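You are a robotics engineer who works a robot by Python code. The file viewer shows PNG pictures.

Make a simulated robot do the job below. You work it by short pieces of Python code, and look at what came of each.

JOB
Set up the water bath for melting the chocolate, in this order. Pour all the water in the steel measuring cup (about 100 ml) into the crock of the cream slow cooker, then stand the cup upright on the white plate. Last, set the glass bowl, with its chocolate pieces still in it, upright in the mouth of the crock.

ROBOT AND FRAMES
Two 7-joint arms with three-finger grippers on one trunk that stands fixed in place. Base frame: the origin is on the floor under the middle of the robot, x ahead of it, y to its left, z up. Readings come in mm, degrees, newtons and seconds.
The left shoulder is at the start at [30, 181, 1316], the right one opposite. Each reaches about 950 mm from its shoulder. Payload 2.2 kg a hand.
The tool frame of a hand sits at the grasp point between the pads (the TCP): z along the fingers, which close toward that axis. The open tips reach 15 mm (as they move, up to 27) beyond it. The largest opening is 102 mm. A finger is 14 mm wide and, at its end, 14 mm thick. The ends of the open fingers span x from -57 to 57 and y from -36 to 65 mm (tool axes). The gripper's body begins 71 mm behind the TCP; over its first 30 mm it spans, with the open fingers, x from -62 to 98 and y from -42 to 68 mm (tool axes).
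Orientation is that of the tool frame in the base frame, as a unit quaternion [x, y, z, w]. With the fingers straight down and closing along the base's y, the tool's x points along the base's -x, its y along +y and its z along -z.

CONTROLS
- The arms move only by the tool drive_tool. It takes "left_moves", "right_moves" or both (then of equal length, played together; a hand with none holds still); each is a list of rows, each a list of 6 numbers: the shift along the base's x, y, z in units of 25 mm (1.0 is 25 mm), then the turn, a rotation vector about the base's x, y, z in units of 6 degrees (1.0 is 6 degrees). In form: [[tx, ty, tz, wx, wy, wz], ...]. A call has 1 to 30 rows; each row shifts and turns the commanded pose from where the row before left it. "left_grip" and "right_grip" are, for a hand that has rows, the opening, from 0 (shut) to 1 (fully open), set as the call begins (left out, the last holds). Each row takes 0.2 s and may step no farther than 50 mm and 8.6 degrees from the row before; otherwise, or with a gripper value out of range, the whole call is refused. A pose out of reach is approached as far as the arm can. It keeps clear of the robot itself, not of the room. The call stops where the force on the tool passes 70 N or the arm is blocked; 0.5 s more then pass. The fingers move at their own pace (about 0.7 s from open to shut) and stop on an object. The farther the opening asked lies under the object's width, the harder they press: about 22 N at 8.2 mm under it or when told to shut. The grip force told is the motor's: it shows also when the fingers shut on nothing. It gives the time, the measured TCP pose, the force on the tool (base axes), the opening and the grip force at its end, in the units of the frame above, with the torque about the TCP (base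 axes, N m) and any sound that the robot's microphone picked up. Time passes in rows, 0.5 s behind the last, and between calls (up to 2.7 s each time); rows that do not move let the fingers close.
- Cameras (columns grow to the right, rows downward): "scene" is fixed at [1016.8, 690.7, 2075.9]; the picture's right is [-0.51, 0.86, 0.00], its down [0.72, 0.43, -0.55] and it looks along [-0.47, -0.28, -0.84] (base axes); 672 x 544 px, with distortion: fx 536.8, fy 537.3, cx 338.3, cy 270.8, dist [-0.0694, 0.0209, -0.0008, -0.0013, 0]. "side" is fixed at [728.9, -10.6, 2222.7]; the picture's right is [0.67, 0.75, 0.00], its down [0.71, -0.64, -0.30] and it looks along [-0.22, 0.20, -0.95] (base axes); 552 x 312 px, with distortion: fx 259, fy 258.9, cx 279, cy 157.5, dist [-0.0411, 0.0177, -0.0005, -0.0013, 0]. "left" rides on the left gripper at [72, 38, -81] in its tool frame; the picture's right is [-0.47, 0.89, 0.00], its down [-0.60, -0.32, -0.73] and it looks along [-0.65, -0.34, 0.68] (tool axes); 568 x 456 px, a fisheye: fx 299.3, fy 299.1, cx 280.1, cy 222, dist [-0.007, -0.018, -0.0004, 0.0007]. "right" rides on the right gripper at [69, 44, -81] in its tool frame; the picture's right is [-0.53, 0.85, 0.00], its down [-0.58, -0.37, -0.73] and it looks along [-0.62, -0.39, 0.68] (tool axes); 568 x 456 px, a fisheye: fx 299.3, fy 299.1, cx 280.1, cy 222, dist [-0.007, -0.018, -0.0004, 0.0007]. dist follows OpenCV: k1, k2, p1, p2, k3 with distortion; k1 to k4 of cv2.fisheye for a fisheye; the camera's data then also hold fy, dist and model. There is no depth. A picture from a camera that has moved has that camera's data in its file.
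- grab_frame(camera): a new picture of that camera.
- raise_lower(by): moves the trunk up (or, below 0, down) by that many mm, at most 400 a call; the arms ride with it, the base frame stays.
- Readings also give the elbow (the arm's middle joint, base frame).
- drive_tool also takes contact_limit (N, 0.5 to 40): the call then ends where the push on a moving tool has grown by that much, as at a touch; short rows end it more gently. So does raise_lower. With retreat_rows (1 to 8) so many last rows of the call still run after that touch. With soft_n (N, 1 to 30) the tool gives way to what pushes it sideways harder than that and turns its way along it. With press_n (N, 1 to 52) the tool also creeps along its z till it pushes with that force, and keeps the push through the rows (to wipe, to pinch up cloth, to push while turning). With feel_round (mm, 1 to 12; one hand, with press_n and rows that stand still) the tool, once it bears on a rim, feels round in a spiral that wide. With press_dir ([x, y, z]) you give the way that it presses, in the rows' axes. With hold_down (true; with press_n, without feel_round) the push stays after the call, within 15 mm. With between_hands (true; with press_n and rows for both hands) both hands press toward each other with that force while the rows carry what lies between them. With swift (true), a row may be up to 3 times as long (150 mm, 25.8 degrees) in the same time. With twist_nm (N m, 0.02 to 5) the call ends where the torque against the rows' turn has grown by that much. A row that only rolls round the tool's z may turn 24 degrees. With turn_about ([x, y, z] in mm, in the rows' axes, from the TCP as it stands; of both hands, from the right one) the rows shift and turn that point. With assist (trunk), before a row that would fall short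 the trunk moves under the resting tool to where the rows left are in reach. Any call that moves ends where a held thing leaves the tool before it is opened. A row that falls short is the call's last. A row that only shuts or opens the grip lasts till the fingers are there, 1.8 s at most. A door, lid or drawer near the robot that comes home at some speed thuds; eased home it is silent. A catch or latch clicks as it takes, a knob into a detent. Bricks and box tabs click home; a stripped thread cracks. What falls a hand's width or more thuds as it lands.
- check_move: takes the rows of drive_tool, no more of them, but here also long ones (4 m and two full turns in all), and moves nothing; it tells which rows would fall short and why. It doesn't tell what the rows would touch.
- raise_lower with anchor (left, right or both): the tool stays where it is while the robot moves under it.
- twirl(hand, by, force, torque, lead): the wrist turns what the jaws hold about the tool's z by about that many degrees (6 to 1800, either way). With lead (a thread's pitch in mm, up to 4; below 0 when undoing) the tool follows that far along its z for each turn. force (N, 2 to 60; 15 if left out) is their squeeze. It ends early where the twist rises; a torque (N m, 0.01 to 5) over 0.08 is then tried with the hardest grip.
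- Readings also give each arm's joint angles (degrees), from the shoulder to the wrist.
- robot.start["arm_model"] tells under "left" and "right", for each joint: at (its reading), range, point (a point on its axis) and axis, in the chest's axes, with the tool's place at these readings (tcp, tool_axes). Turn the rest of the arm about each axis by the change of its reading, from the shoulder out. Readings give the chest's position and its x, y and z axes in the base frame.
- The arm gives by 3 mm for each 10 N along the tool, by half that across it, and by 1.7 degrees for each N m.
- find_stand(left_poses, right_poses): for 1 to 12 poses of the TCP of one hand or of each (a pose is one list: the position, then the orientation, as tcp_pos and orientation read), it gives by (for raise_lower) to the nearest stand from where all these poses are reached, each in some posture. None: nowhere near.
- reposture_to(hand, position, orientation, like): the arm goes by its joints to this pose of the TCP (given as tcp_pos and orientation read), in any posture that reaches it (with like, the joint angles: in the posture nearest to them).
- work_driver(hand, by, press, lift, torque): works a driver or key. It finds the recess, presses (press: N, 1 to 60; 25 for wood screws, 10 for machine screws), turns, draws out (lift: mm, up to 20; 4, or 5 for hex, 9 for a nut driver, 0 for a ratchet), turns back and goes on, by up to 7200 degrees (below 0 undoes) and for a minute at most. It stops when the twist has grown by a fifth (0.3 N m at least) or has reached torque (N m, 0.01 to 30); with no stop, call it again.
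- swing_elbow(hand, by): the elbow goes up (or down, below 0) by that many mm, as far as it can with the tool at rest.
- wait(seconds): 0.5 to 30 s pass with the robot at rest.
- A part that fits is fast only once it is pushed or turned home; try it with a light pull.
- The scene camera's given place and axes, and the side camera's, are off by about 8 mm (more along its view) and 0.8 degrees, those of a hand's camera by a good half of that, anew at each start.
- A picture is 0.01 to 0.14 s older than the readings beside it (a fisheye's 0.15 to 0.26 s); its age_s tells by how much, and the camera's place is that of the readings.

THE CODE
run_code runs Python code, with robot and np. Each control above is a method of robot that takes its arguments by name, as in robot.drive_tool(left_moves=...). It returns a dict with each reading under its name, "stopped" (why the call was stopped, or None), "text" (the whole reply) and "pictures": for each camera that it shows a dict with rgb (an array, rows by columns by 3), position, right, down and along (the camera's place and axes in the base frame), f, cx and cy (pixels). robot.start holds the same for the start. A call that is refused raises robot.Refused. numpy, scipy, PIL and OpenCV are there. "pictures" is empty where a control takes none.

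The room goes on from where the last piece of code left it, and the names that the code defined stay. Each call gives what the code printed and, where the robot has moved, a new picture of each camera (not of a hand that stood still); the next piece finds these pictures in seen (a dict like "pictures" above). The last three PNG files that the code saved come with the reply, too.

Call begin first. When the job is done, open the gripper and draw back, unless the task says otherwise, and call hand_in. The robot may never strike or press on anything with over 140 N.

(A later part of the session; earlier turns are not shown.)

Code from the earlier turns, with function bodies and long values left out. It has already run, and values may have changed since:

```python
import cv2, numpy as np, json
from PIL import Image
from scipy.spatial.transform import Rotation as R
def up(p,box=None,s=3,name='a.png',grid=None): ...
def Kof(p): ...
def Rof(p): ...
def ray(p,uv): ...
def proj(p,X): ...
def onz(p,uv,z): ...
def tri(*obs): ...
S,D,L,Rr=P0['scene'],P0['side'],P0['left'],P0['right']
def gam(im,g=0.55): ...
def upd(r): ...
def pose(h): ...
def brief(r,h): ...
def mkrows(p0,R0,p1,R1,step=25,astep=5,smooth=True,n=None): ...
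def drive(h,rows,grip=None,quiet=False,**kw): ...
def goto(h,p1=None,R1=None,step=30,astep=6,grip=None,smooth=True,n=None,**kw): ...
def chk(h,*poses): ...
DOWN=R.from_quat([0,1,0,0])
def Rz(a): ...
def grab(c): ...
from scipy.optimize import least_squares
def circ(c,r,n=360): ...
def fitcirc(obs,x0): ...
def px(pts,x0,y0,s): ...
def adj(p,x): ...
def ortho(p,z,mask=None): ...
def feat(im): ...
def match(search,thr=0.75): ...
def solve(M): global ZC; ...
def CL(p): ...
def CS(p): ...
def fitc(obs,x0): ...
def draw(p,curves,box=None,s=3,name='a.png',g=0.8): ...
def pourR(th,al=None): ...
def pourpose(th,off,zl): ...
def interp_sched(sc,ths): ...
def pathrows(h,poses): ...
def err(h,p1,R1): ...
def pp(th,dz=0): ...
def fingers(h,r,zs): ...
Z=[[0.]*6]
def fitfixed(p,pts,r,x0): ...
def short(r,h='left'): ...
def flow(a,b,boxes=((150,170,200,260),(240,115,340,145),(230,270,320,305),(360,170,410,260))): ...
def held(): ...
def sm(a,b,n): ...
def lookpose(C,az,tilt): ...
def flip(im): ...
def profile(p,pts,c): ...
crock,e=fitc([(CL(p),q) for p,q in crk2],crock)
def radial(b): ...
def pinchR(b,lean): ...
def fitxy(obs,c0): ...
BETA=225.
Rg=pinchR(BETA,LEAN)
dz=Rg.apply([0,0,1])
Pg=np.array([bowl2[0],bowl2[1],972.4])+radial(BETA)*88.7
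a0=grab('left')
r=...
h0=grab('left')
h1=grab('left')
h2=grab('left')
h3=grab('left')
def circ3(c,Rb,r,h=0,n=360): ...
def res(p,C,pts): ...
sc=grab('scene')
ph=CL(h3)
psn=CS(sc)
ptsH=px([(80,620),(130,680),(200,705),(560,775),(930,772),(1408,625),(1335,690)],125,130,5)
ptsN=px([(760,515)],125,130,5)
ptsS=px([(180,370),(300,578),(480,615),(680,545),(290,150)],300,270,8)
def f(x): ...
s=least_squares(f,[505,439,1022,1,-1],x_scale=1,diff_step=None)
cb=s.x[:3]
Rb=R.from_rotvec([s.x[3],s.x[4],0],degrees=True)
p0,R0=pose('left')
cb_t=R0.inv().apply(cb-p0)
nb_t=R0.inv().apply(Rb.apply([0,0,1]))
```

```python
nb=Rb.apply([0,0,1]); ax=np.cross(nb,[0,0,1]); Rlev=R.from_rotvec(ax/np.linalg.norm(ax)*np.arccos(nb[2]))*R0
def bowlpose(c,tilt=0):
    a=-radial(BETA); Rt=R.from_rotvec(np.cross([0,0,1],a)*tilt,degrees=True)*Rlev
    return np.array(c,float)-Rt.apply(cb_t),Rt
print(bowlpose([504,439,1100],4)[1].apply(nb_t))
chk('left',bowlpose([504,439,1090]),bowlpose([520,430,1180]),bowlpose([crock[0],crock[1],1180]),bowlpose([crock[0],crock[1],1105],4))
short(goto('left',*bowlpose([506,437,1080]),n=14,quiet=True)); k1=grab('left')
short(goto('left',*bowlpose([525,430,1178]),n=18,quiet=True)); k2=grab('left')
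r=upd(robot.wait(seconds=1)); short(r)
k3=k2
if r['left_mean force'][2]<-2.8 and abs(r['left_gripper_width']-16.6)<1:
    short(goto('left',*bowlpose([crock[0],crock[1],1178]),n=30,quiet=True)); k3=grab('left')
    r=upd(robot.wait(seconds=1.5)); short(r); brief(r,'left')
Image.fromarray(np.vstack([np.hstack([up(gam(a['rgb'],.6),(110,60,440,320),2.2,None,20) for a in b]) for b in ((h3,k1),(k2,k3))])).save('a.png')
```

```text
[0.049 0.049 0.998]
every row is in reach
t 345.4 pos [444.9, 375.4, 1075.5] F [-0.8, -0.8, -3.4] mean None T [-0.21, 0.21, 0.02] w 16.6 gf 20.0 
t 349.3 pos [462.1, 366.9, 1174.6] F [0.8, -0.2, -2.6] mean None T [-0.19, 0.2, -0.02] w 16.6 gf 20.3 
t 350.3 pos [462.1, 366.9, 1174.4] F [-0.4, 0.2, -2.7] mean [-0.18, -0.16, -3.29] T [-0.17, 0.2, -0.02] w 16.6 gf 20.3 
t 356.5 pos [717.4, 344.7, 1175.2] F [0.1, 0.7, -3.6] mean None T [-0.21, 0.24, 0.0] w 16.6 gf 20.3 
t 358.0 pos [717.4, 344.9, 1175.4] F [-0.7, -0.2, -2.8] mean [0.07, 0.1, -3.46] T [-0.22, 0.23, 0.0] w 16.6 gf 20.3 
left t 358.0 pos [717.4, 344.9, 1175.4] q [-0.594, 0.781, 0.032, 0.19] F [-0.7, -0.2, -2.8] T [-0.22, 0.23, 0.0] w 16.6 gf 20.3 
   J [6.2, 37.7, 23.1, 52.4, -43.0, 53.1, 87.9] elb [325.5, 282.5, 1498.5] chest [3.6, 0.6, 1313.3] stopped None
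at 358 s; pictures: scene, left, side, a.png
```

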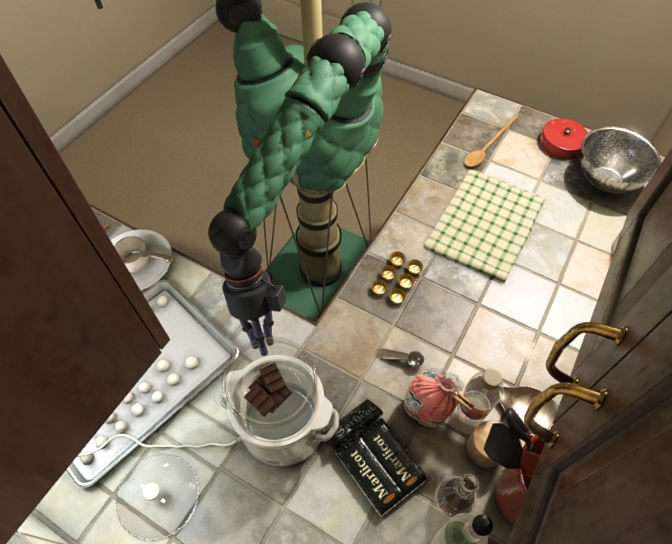

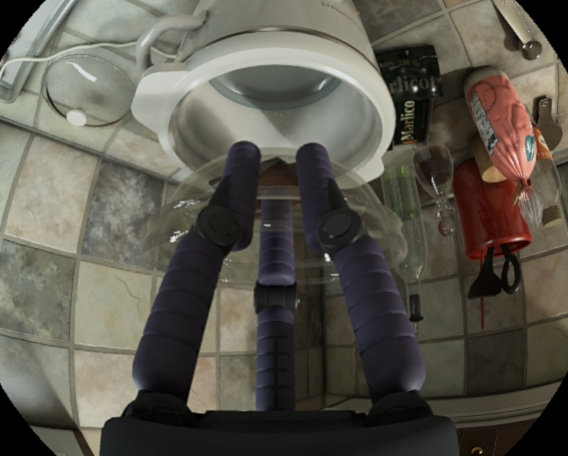

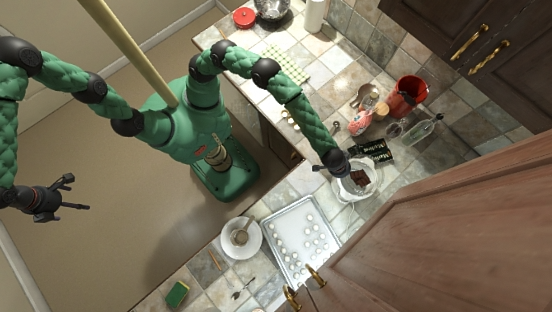

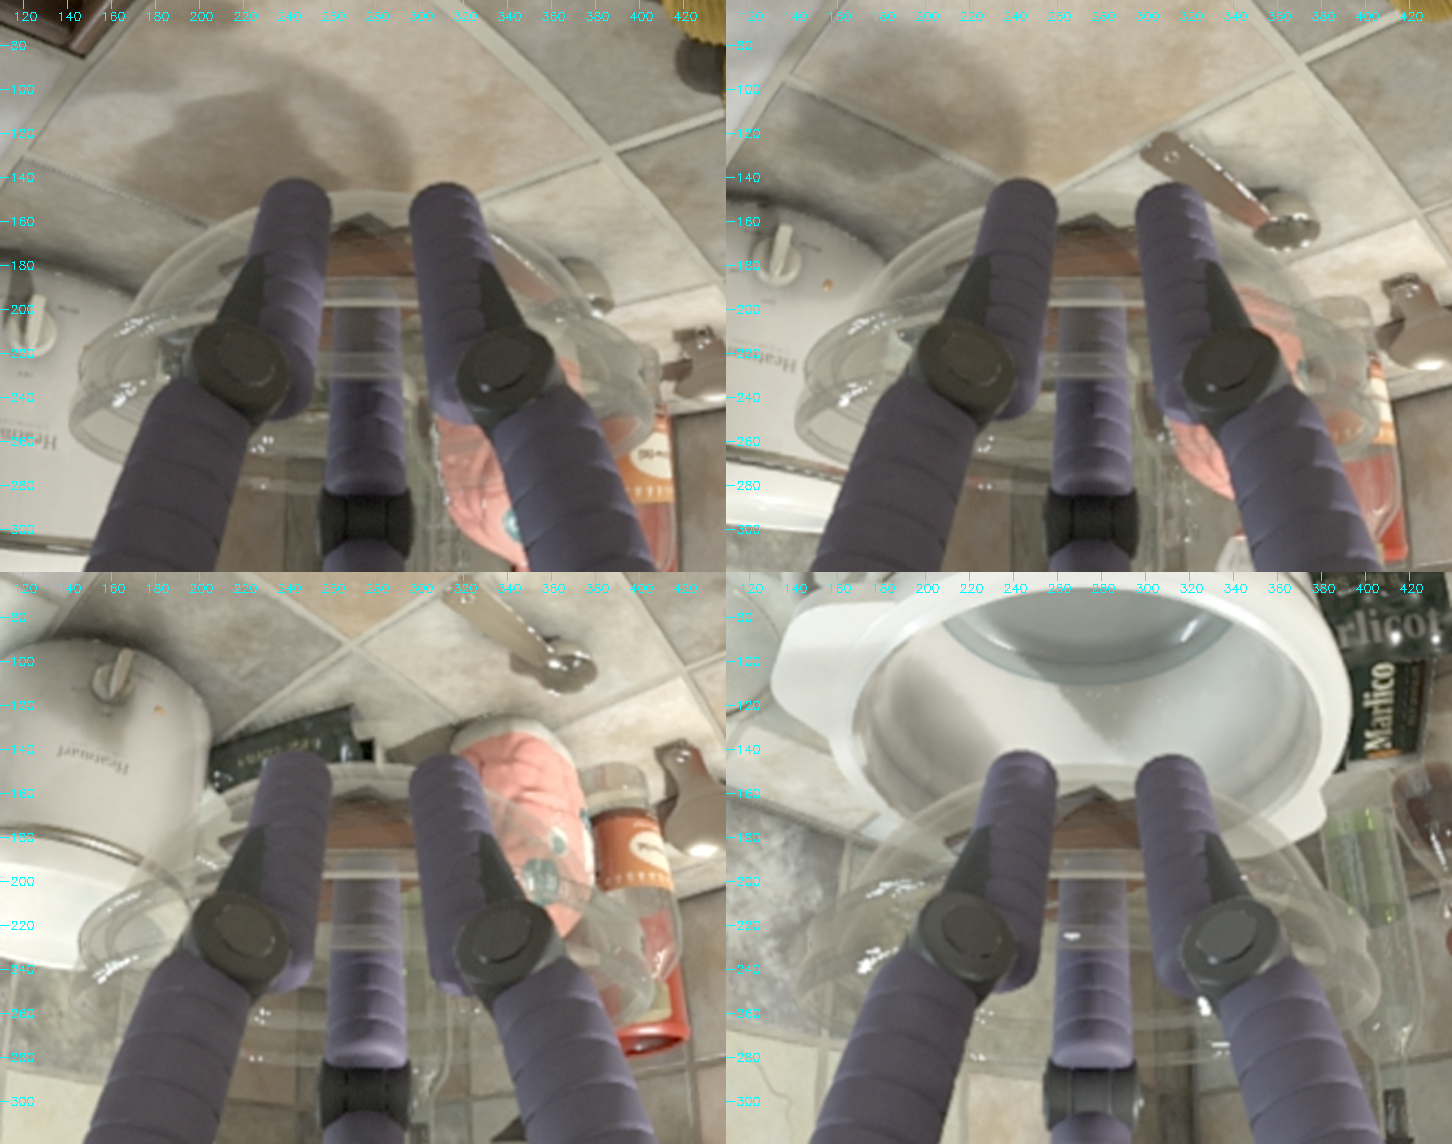

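```python
print('crock from this view',fitxy([(CL(k3),px([(850-726,720-572),(1322-726,720-572),(1090-726,586-572),(920-726,630-572),(1260-726,630-572)],110,60,2.2))],crock))
r=goto('left',*bowlpose([crock[0],crock[1],1126],3),n=14,quiet=True,contact_limit=3); short(r)
r=upd(robot.wait(seconds=1)); short(r)
k4=grab('left'); sc=grab('scene')
p0,R0=pose('left'); c=p0+R0.apply(cb_t); print('bowl centre',c)
draw(CL(k4),[circ(crock,crock[3],90),circ([crock[0],crock[1],1080],93,90)],(100,90,450,320),4,'a.png',g=.8)
up(sc,(210,330,350,470),7,'b.png',10)
```

```text
crock from this view (array([ 781.652,  409.535, 1081.085,   83.244]), array([ 1.5,  0.5, -0.9, -0.7,  0.9]))
t 361.1 pos [718.2, 342.7, 1127.9] F [1.0, -0.1, -3.8] mean None T [-0.18, 0.23, 0.0] w 16.6 gf 19.7 
t 362.1 pos [718.3, 342.8, 1128.0] F [-0.3, 0.3, -3.9] mean [-0.37, 0.11, -3.25] T [-0.18, 0.22, 0.01] w 16.6 gf 20.0 
bowl centre [ 780.781  405.738 1126.433]
at 362 s; pictures: scene, left, side, a.png, b.png
```

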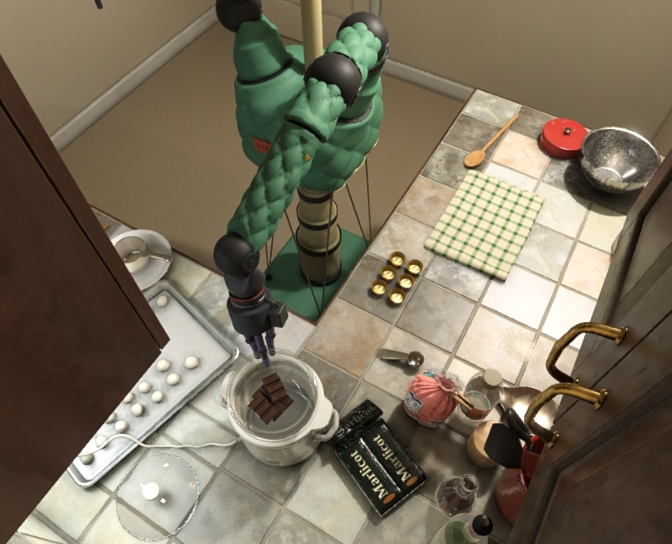

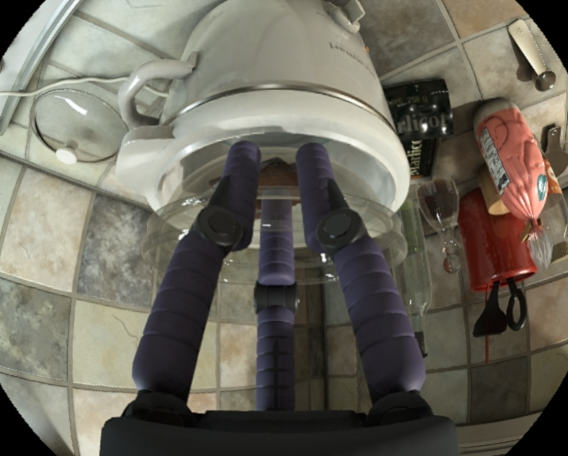

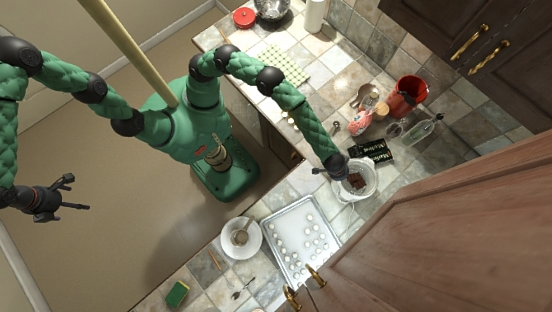

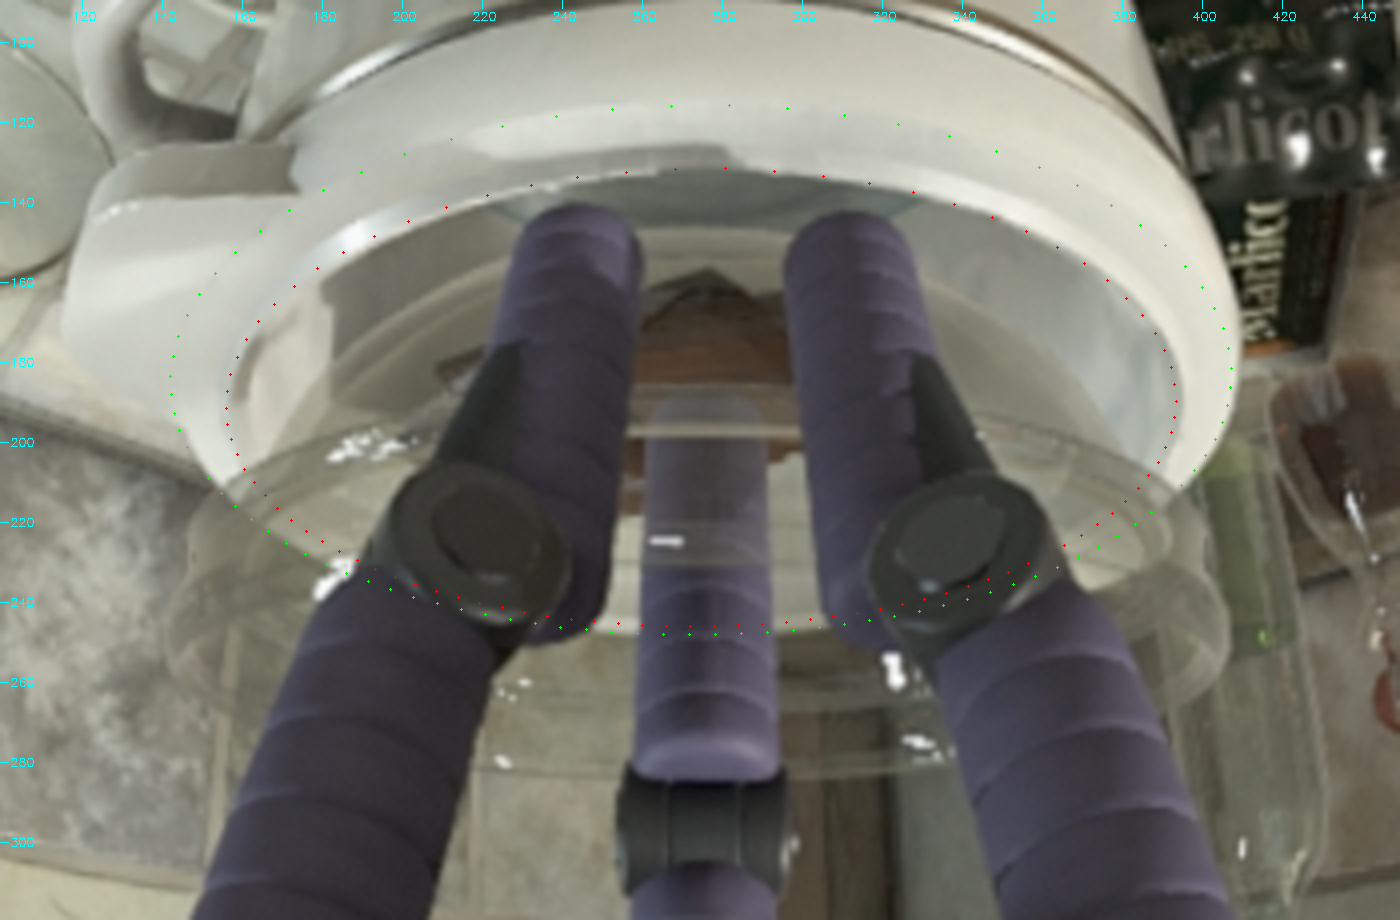

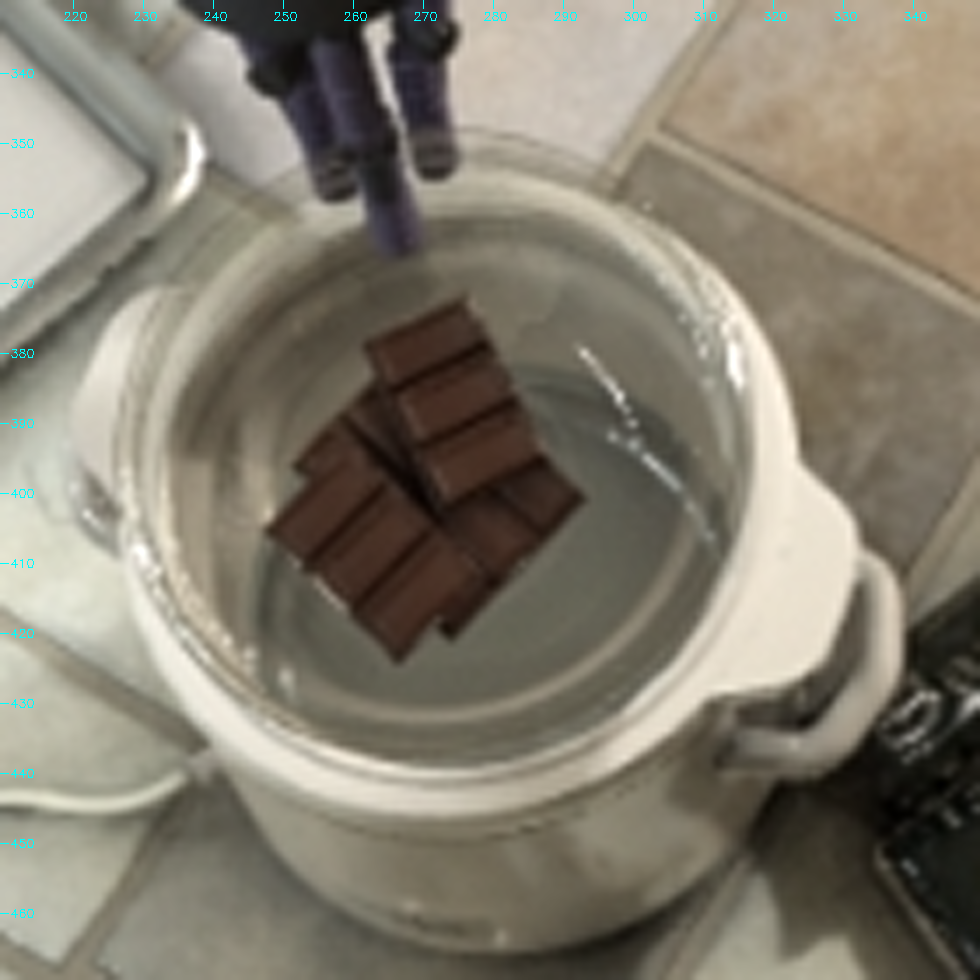

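```python
r=goto('left',*bowlpose([781.3,407.8,1117],5),n=8,quiet=True,contact_limit=2.5); short(r)
def bc():
    p0,R0=pose('left'); tips=p0+R0.apply([[0,16.3,20.5],[14.1,-8.15,20.5]])
    print('   centre',np.round(p0+R0.apply(cb_t),1),'n',R0.apply(nb_t),'tip bottoms',np.round(tips[:,2]-7,1))
bc()
if not r['stopped']:
    r=drive('left',[[0,0,-0.04,0,0,0]]*18,quiet=True,contact_limit=2.5); short(r); bc()
r=upd(robot.wait(seconds=1.5)); short(r); bc()
k5=grab('left')
up(gam(k5['rgb'],.8),(100,100,450,320),4,'a.png',20)
```

```text
t 364.3 pos [719.3, 346.1, 1120.0] F [-0.4, -0.3, -3.0] mean None T [-0.18, 0.18, 0.0] w 16.6 gf 20.1 
   centre [ 781.7  409.  1115.3] n [0.063 0.063 0.996] tip bottoms [1091.2 1090.8]
t 367.1 pos [719.8, 345.2, 1113.0] F [1.0, -0.3, -2.8] mean None T [-0.09, 0.1, -0.05] w 16.6 gf 20.0 stopped in row 11 (left hand): the force on the tool changed by as much as was asked; the commanded pose now lies on the row's line, as far along as the tool got
   centre [ 782.3  408.  1108.9] n [0.061 0.056 0.997] tip bottoms [1084.3 1083.8]
t 368.6 pos [719.9, 345.3, 1113.2] F [-0.1, 0.0, -3.2] mean [-0.04, -0.03, -2.53] T [-0.06, 0.13, -0.04] w 16.6 gf 20.7 
   centre [ 782.4  408.1 1109.1] n [0.061 0.056 0.997] tip bottoms [1084.5 1084. ]
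at 369 s; pictures: scene, left, side, a.png
```

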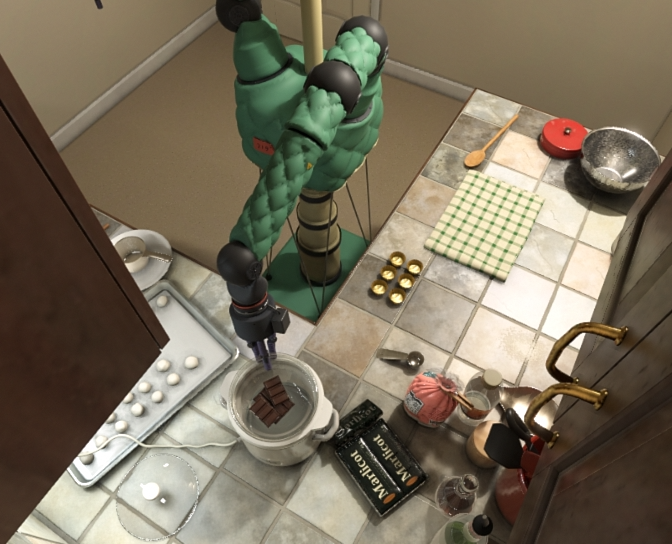

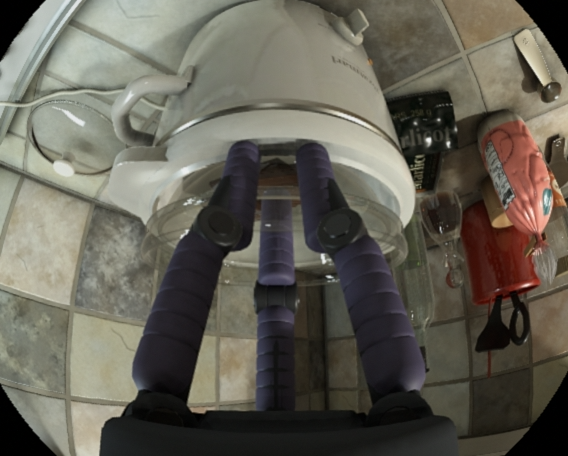

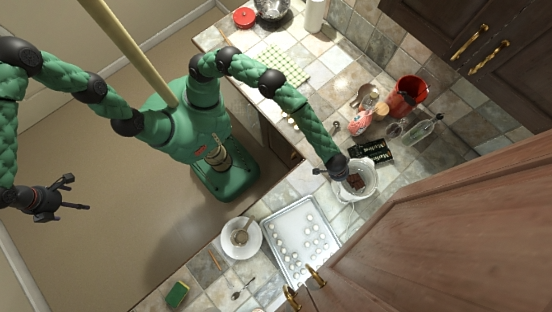

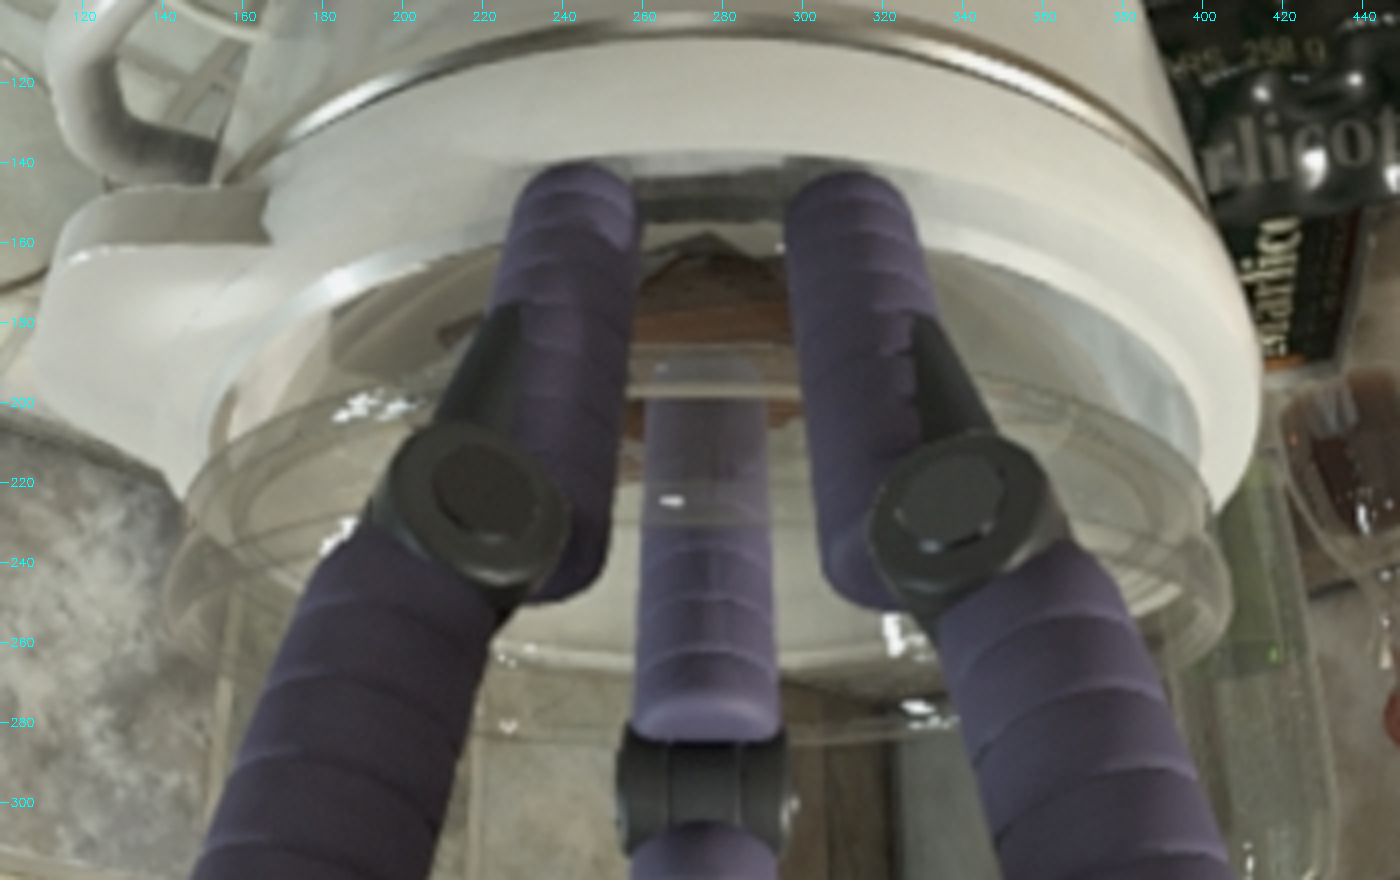

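```python
def shorts(r):
    short(r)
    for ln in r['text'].split('\n'):
        if any(w in ln.lower() for w in ('sound','heard','thud','click','micro')): print('   >>',ln)
r=drive('left',[[-0.008,-0.005,-0.03,0,0,0]]*3+Z*4,quiet=True,contact_limit=4); shorts(r); bc()
Q=[]
for g in (0.20,0.24,0.28,0.34):
    r=drive('left',Z*6,grip=g,quiet=True); shorts(r); Q.append(grab('left'))
Image.fromarray(np.vstack([np.hstack([up(gam(a['rgb'],.8),(110,100,440,320),2.2,None,20) for a in b]) for b in (Q[:2],Q[2:])])).save('a.png')
```

```text
t 370.3 pos [719.5, 345.3, 1112.9] F [1.8, -0.3, -2.0] mean [1.48, 0.17, 0.59] T [-0.08, 0.06, -0.01] w 16.6 gf 19.9 stopped in row 6 (left hand): the force on the tool changed by as much as was asked; the commanded pose now lies on the row's line, as far along as the tool got
   centre [ 782.   408.1 1108.8] n [0.061 0.056 0.997] tip bottoms [1084.2 1083.7]
t 371.7 pos [718.6, 343.8, 1112.0] F [-2.5, -0.9, 1.2] mean [-0.99, -1.02, -0.33] T [-0.07, 0.07, 0.0] w 19.1 gf 0.9 
t 373.2 pos [719.8, 345.8, 1113.3] F [-1.1, -1.3, 0.2] mean [-1.22, -1.3, 0.24] T [-0.05, 0.0, 0.0] w 22.2 gf 0.6 
t 374.8 pos [719.6, 346.1, 1112.9] F [-0.5, 0.4, 0.1] mean [0.05, -0.05, 0.28] T [0.0, 0.01, 0.04] w 26.5 gf 0.1 
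t 376.6 pos [719.6, 346.2, 1113.2] F [0.2, -0.1, -0.7] mean [0.12, 0.06, 0.02] T [0.0, -0.01, -0.01] w 31.9 gf 0.1
at 377 s; pictures: scene, left, side, a.png
```

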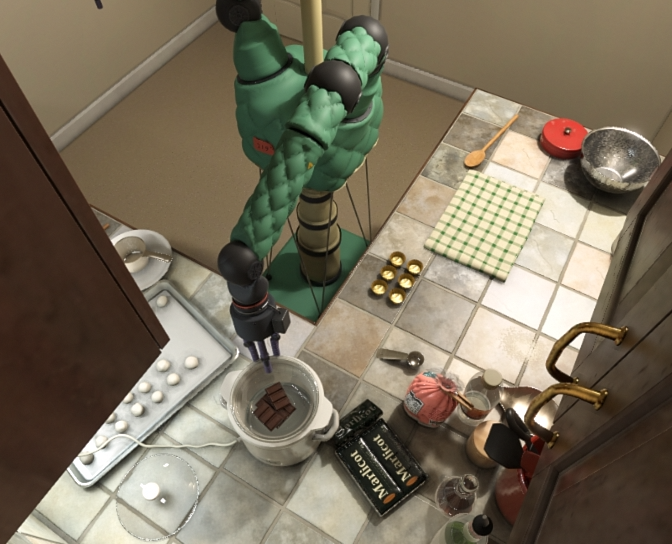

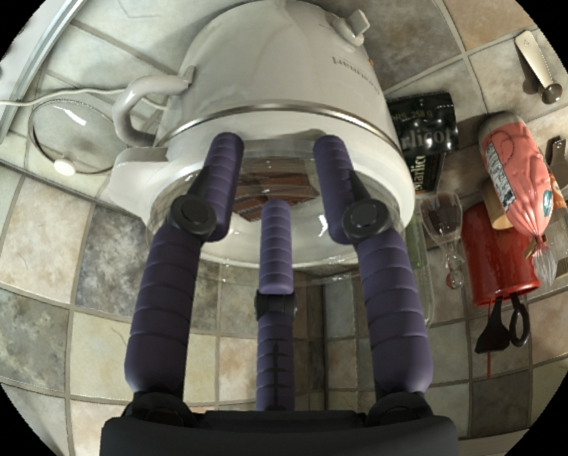

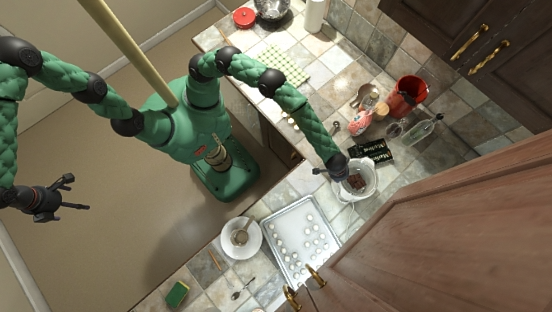

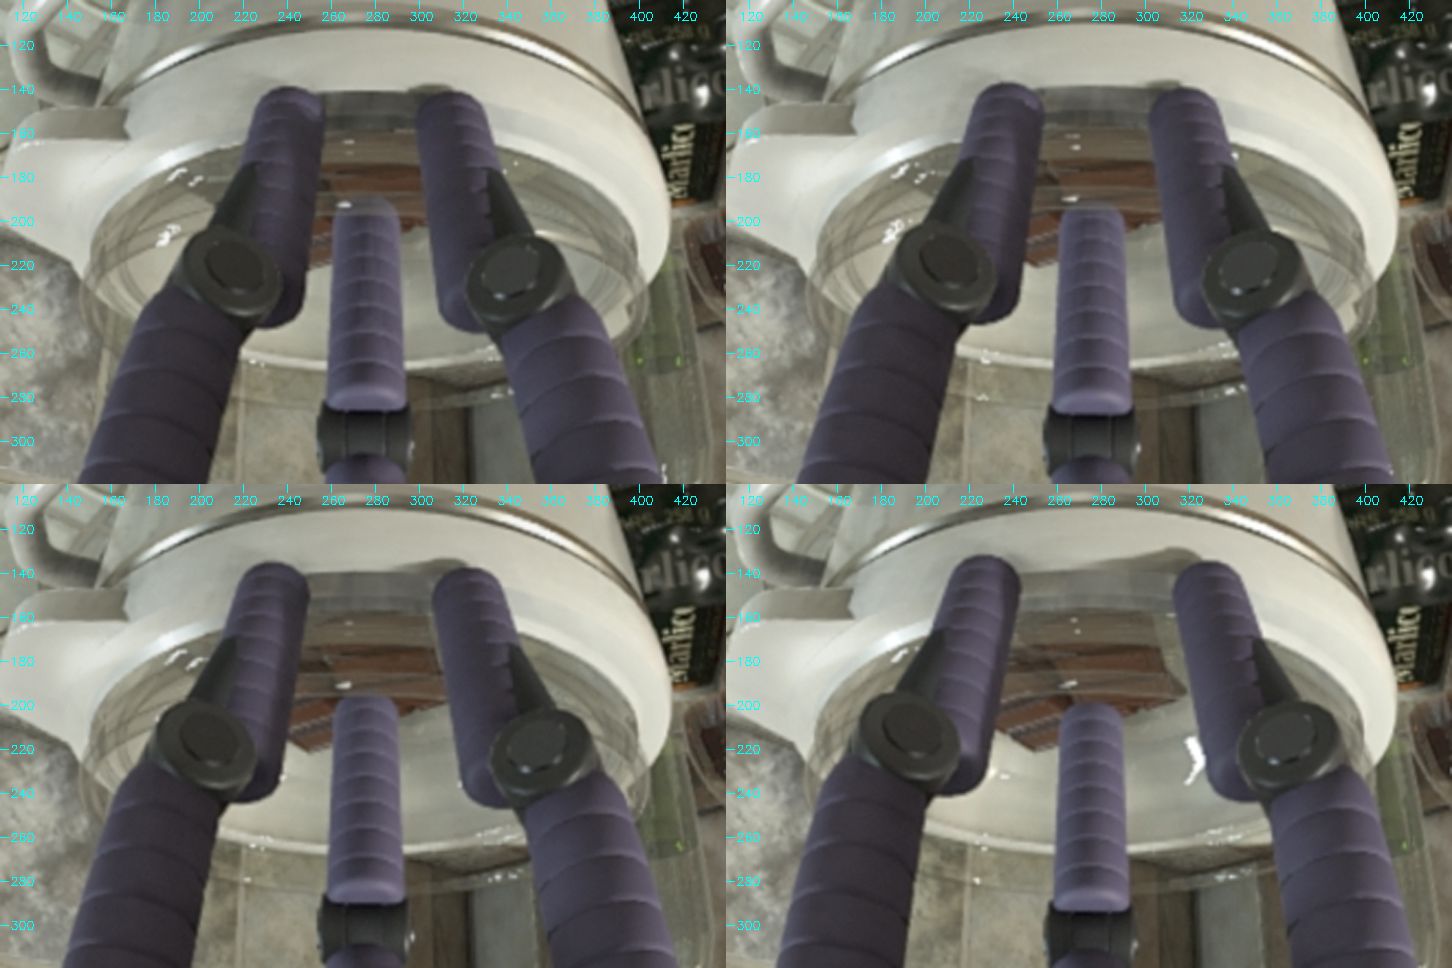

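```python
p0,R0=pose('left')
r=goto('left',p0-R0.apply([0,0,45]),n=10,quiet=True,contact_limit=2.5); shorts(r)
r=goto('left',pose('left')[0]+radial(BETA)*50+[0,0,25],n=10,quiet=True); shorts(r)
drive('left',Z*4,grip=1.0,quiet=True)
P,Rt=lookpose([545,335,1135],18,48); print(P); 
t=chk('left',(P+[-10,0,30],Rt),(P,Rt))
goto('left',P+[-10,0,30],Rt,step=20,astep=5,quiet=True)
goto('left',P,Rt,step=20); E1=grab('left')
up(gam(E1['rgb'],1.0),(130,60,430,220),5,'a.png',10)
up(grab('scene'),(210,330,350,470),7,'b.png',10)
```

```text
t 379.4 pos [710.5, 334.9, 1155.1] F [0.9, -0.6, 1.0] mean None T [0.0, 0.03, 0.0] w 32.3 gf 0.0 
t 381.9 pos [675.0, 301.8, 1179.7] F [-0.3, -0.1, -0.6] mean None T [0.0, -0.01, -0.03] w 32.3 gf 0.0 
[ 654.112  370.267 1141.302]
every row is in reach
left t 388.0 pos [652.9, 371.9, 1141.6] q [-0.353, 0.842, -0.033, 0.406] F [0.5, 0.3, 0.0] T [0.01, -0.02, -0.01] w 99.4 gf 0.1 
   J [16.4, -2.3, 73.2, 57.0, -105.8, 13.7, 119.5] elb [204.0, 304.2, 1490.9] chest [2.7, -0.7, 1312.7] stopped None
at 388 s; pictures: scene, left, side, a.png, b.png
```

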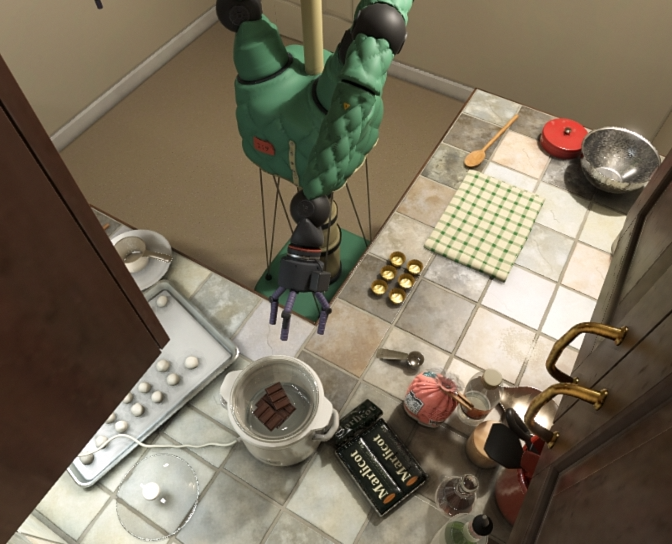

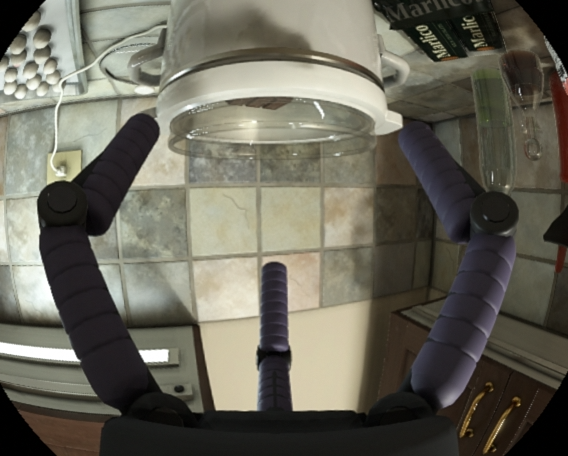

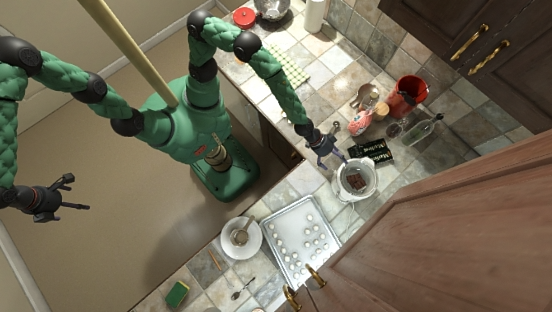

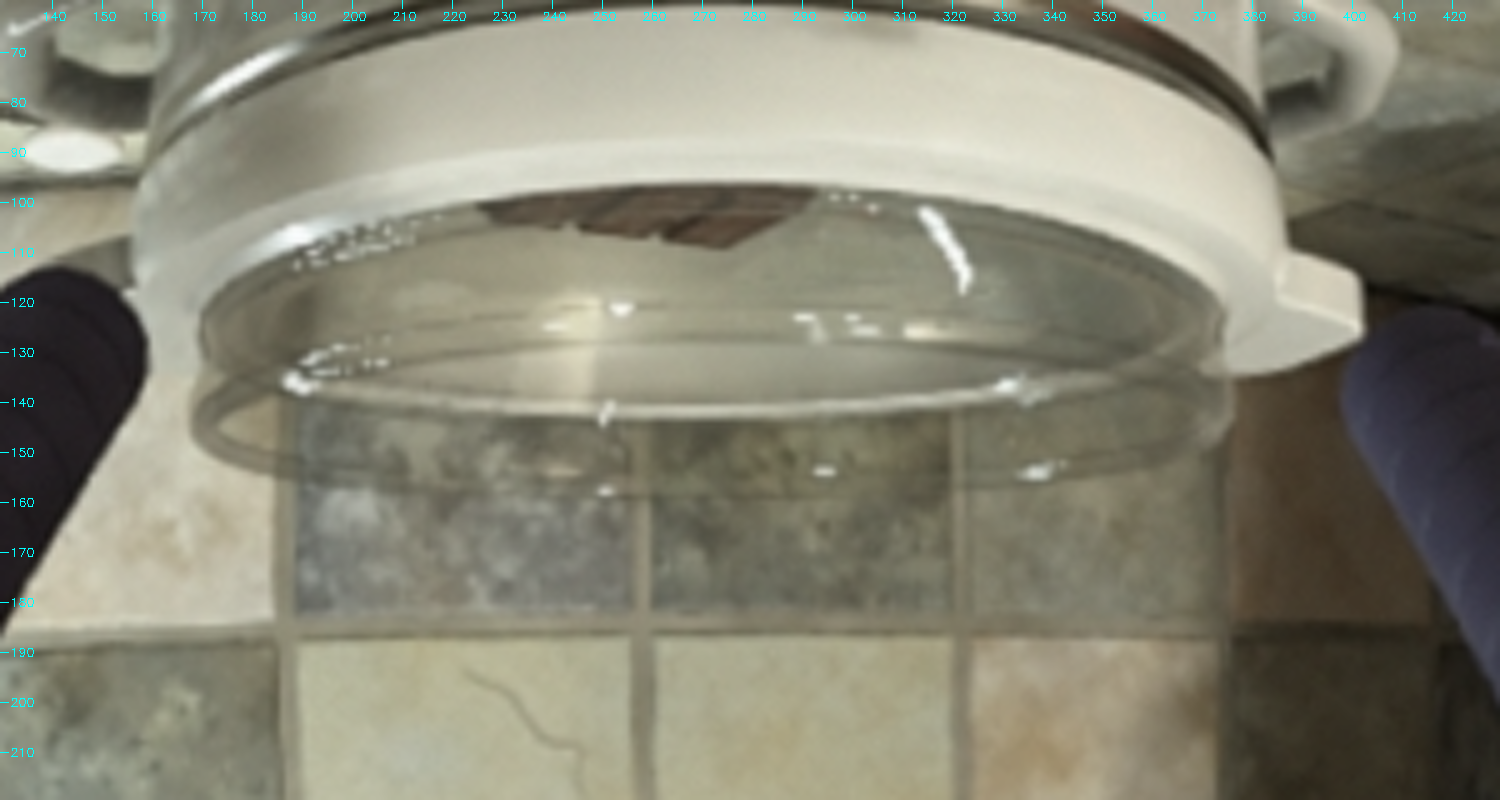

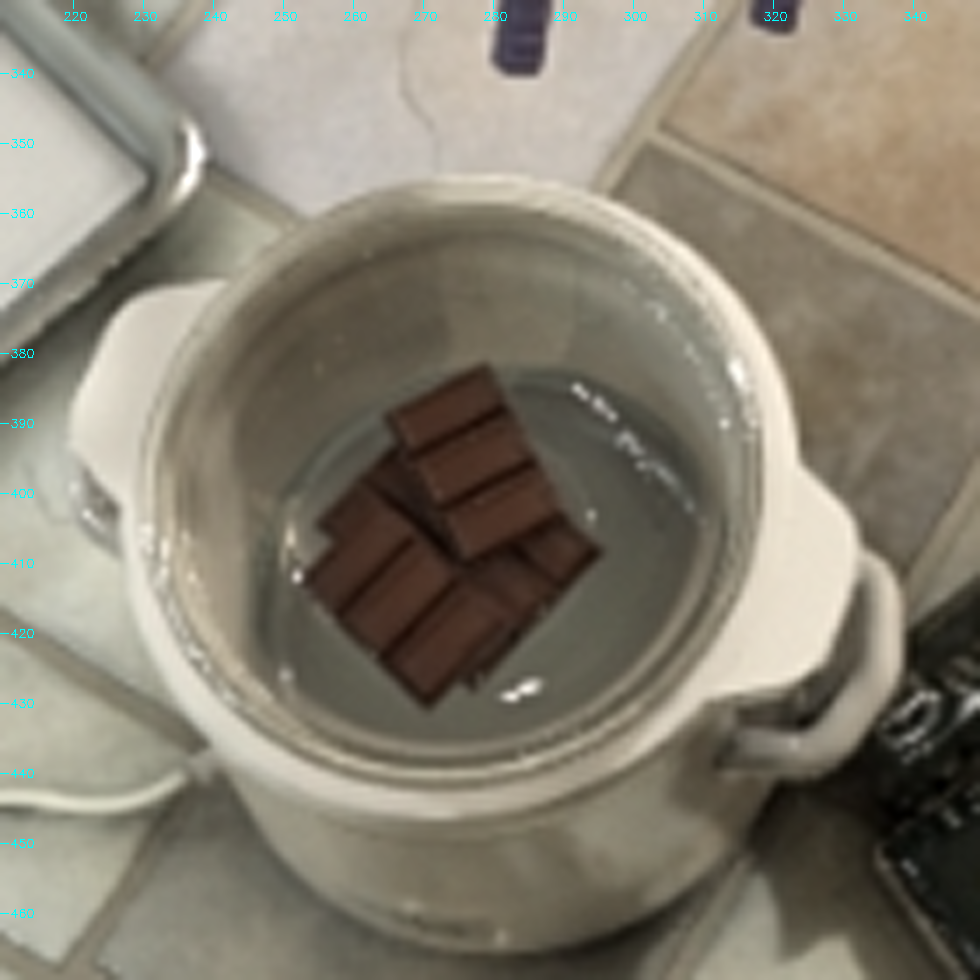

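```python
pe=CL(E1)
pts=px([(191,425),(280,475),(600,496),(1000,482),(1200,447),(1234,400)],130,60,5); ptn=px([(720,340)],130,60,5)
def f(x):
    Rb=R.from_rotvec([x[3],x[4],0],degrees=True)
    return np.r_[res(pe,circ3(x[:3],Rb,85,-1,1440),pts),res(pe,circ3(x[:3],Rb,81,1,1440),ptn),(x[0]-781)/3]
s=least_squares(f,[781,408,1099,.1,.1]); print('bowl centre, tilt',s.x,np.round(s.fun,1))
goto('left',[590,360,1230],step=25,quiet=True)
goto('left',[420,400,1300],Rz(10)*DOWN,step=30,astep=5,quiet=True)
goto('left',[300,420,1380],Rz(0)*DOWN,step=35)
r=upd(robot.wait(seconds=3))
s1=grab('scene'); d1=grab('side')
Image.fromarray(np.hstack([up(S,(60,80,672,544),1.4,None),up(s1,(60,80,672,544),1.4,None)])).save('a.png')
Image.fromarray(np.hstack([up(D,(160,20,460,312),2.8,None),up(d1,(160,20,460,312),2.8,None)])).save('b.png')
df=np.abs(cv2.GaussianBlur(S['rgb'],(0,0),1).astype(int)-cv2.GaussianBlur(s1['rgb'],(0,0),1)).max(2)
up(np.dstack([np.clip(df*4,0,255).astype(np.uint8)]*3),None,1.5,'c.png')
```

```text
bowl centre, tilt [ 779.919  409.703 1096.49    -0.032   -0.875] [ 0.1  0.1 -0.1  0.   0.1  0.1 -0.  -0.4]
left t 396.2 pos [299.4, 419.3, 1379.2] q [0.003, 1.0, -0.001, -0.001] F [-0.6, 0.4, 0.5] T [0.01, 0.04, -0.03] w 99.4 gf 0.1 
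   J [24.7, -11.0, -5.3, 115.5, -18.9, 73.1, -20.7] elb [-16.4, 287.7, 1678.3] chest [1.6, 0.5, 1317.7] stopped None
at 399 s; pictures: scene, left, side, a.png, b.png, c.png
```

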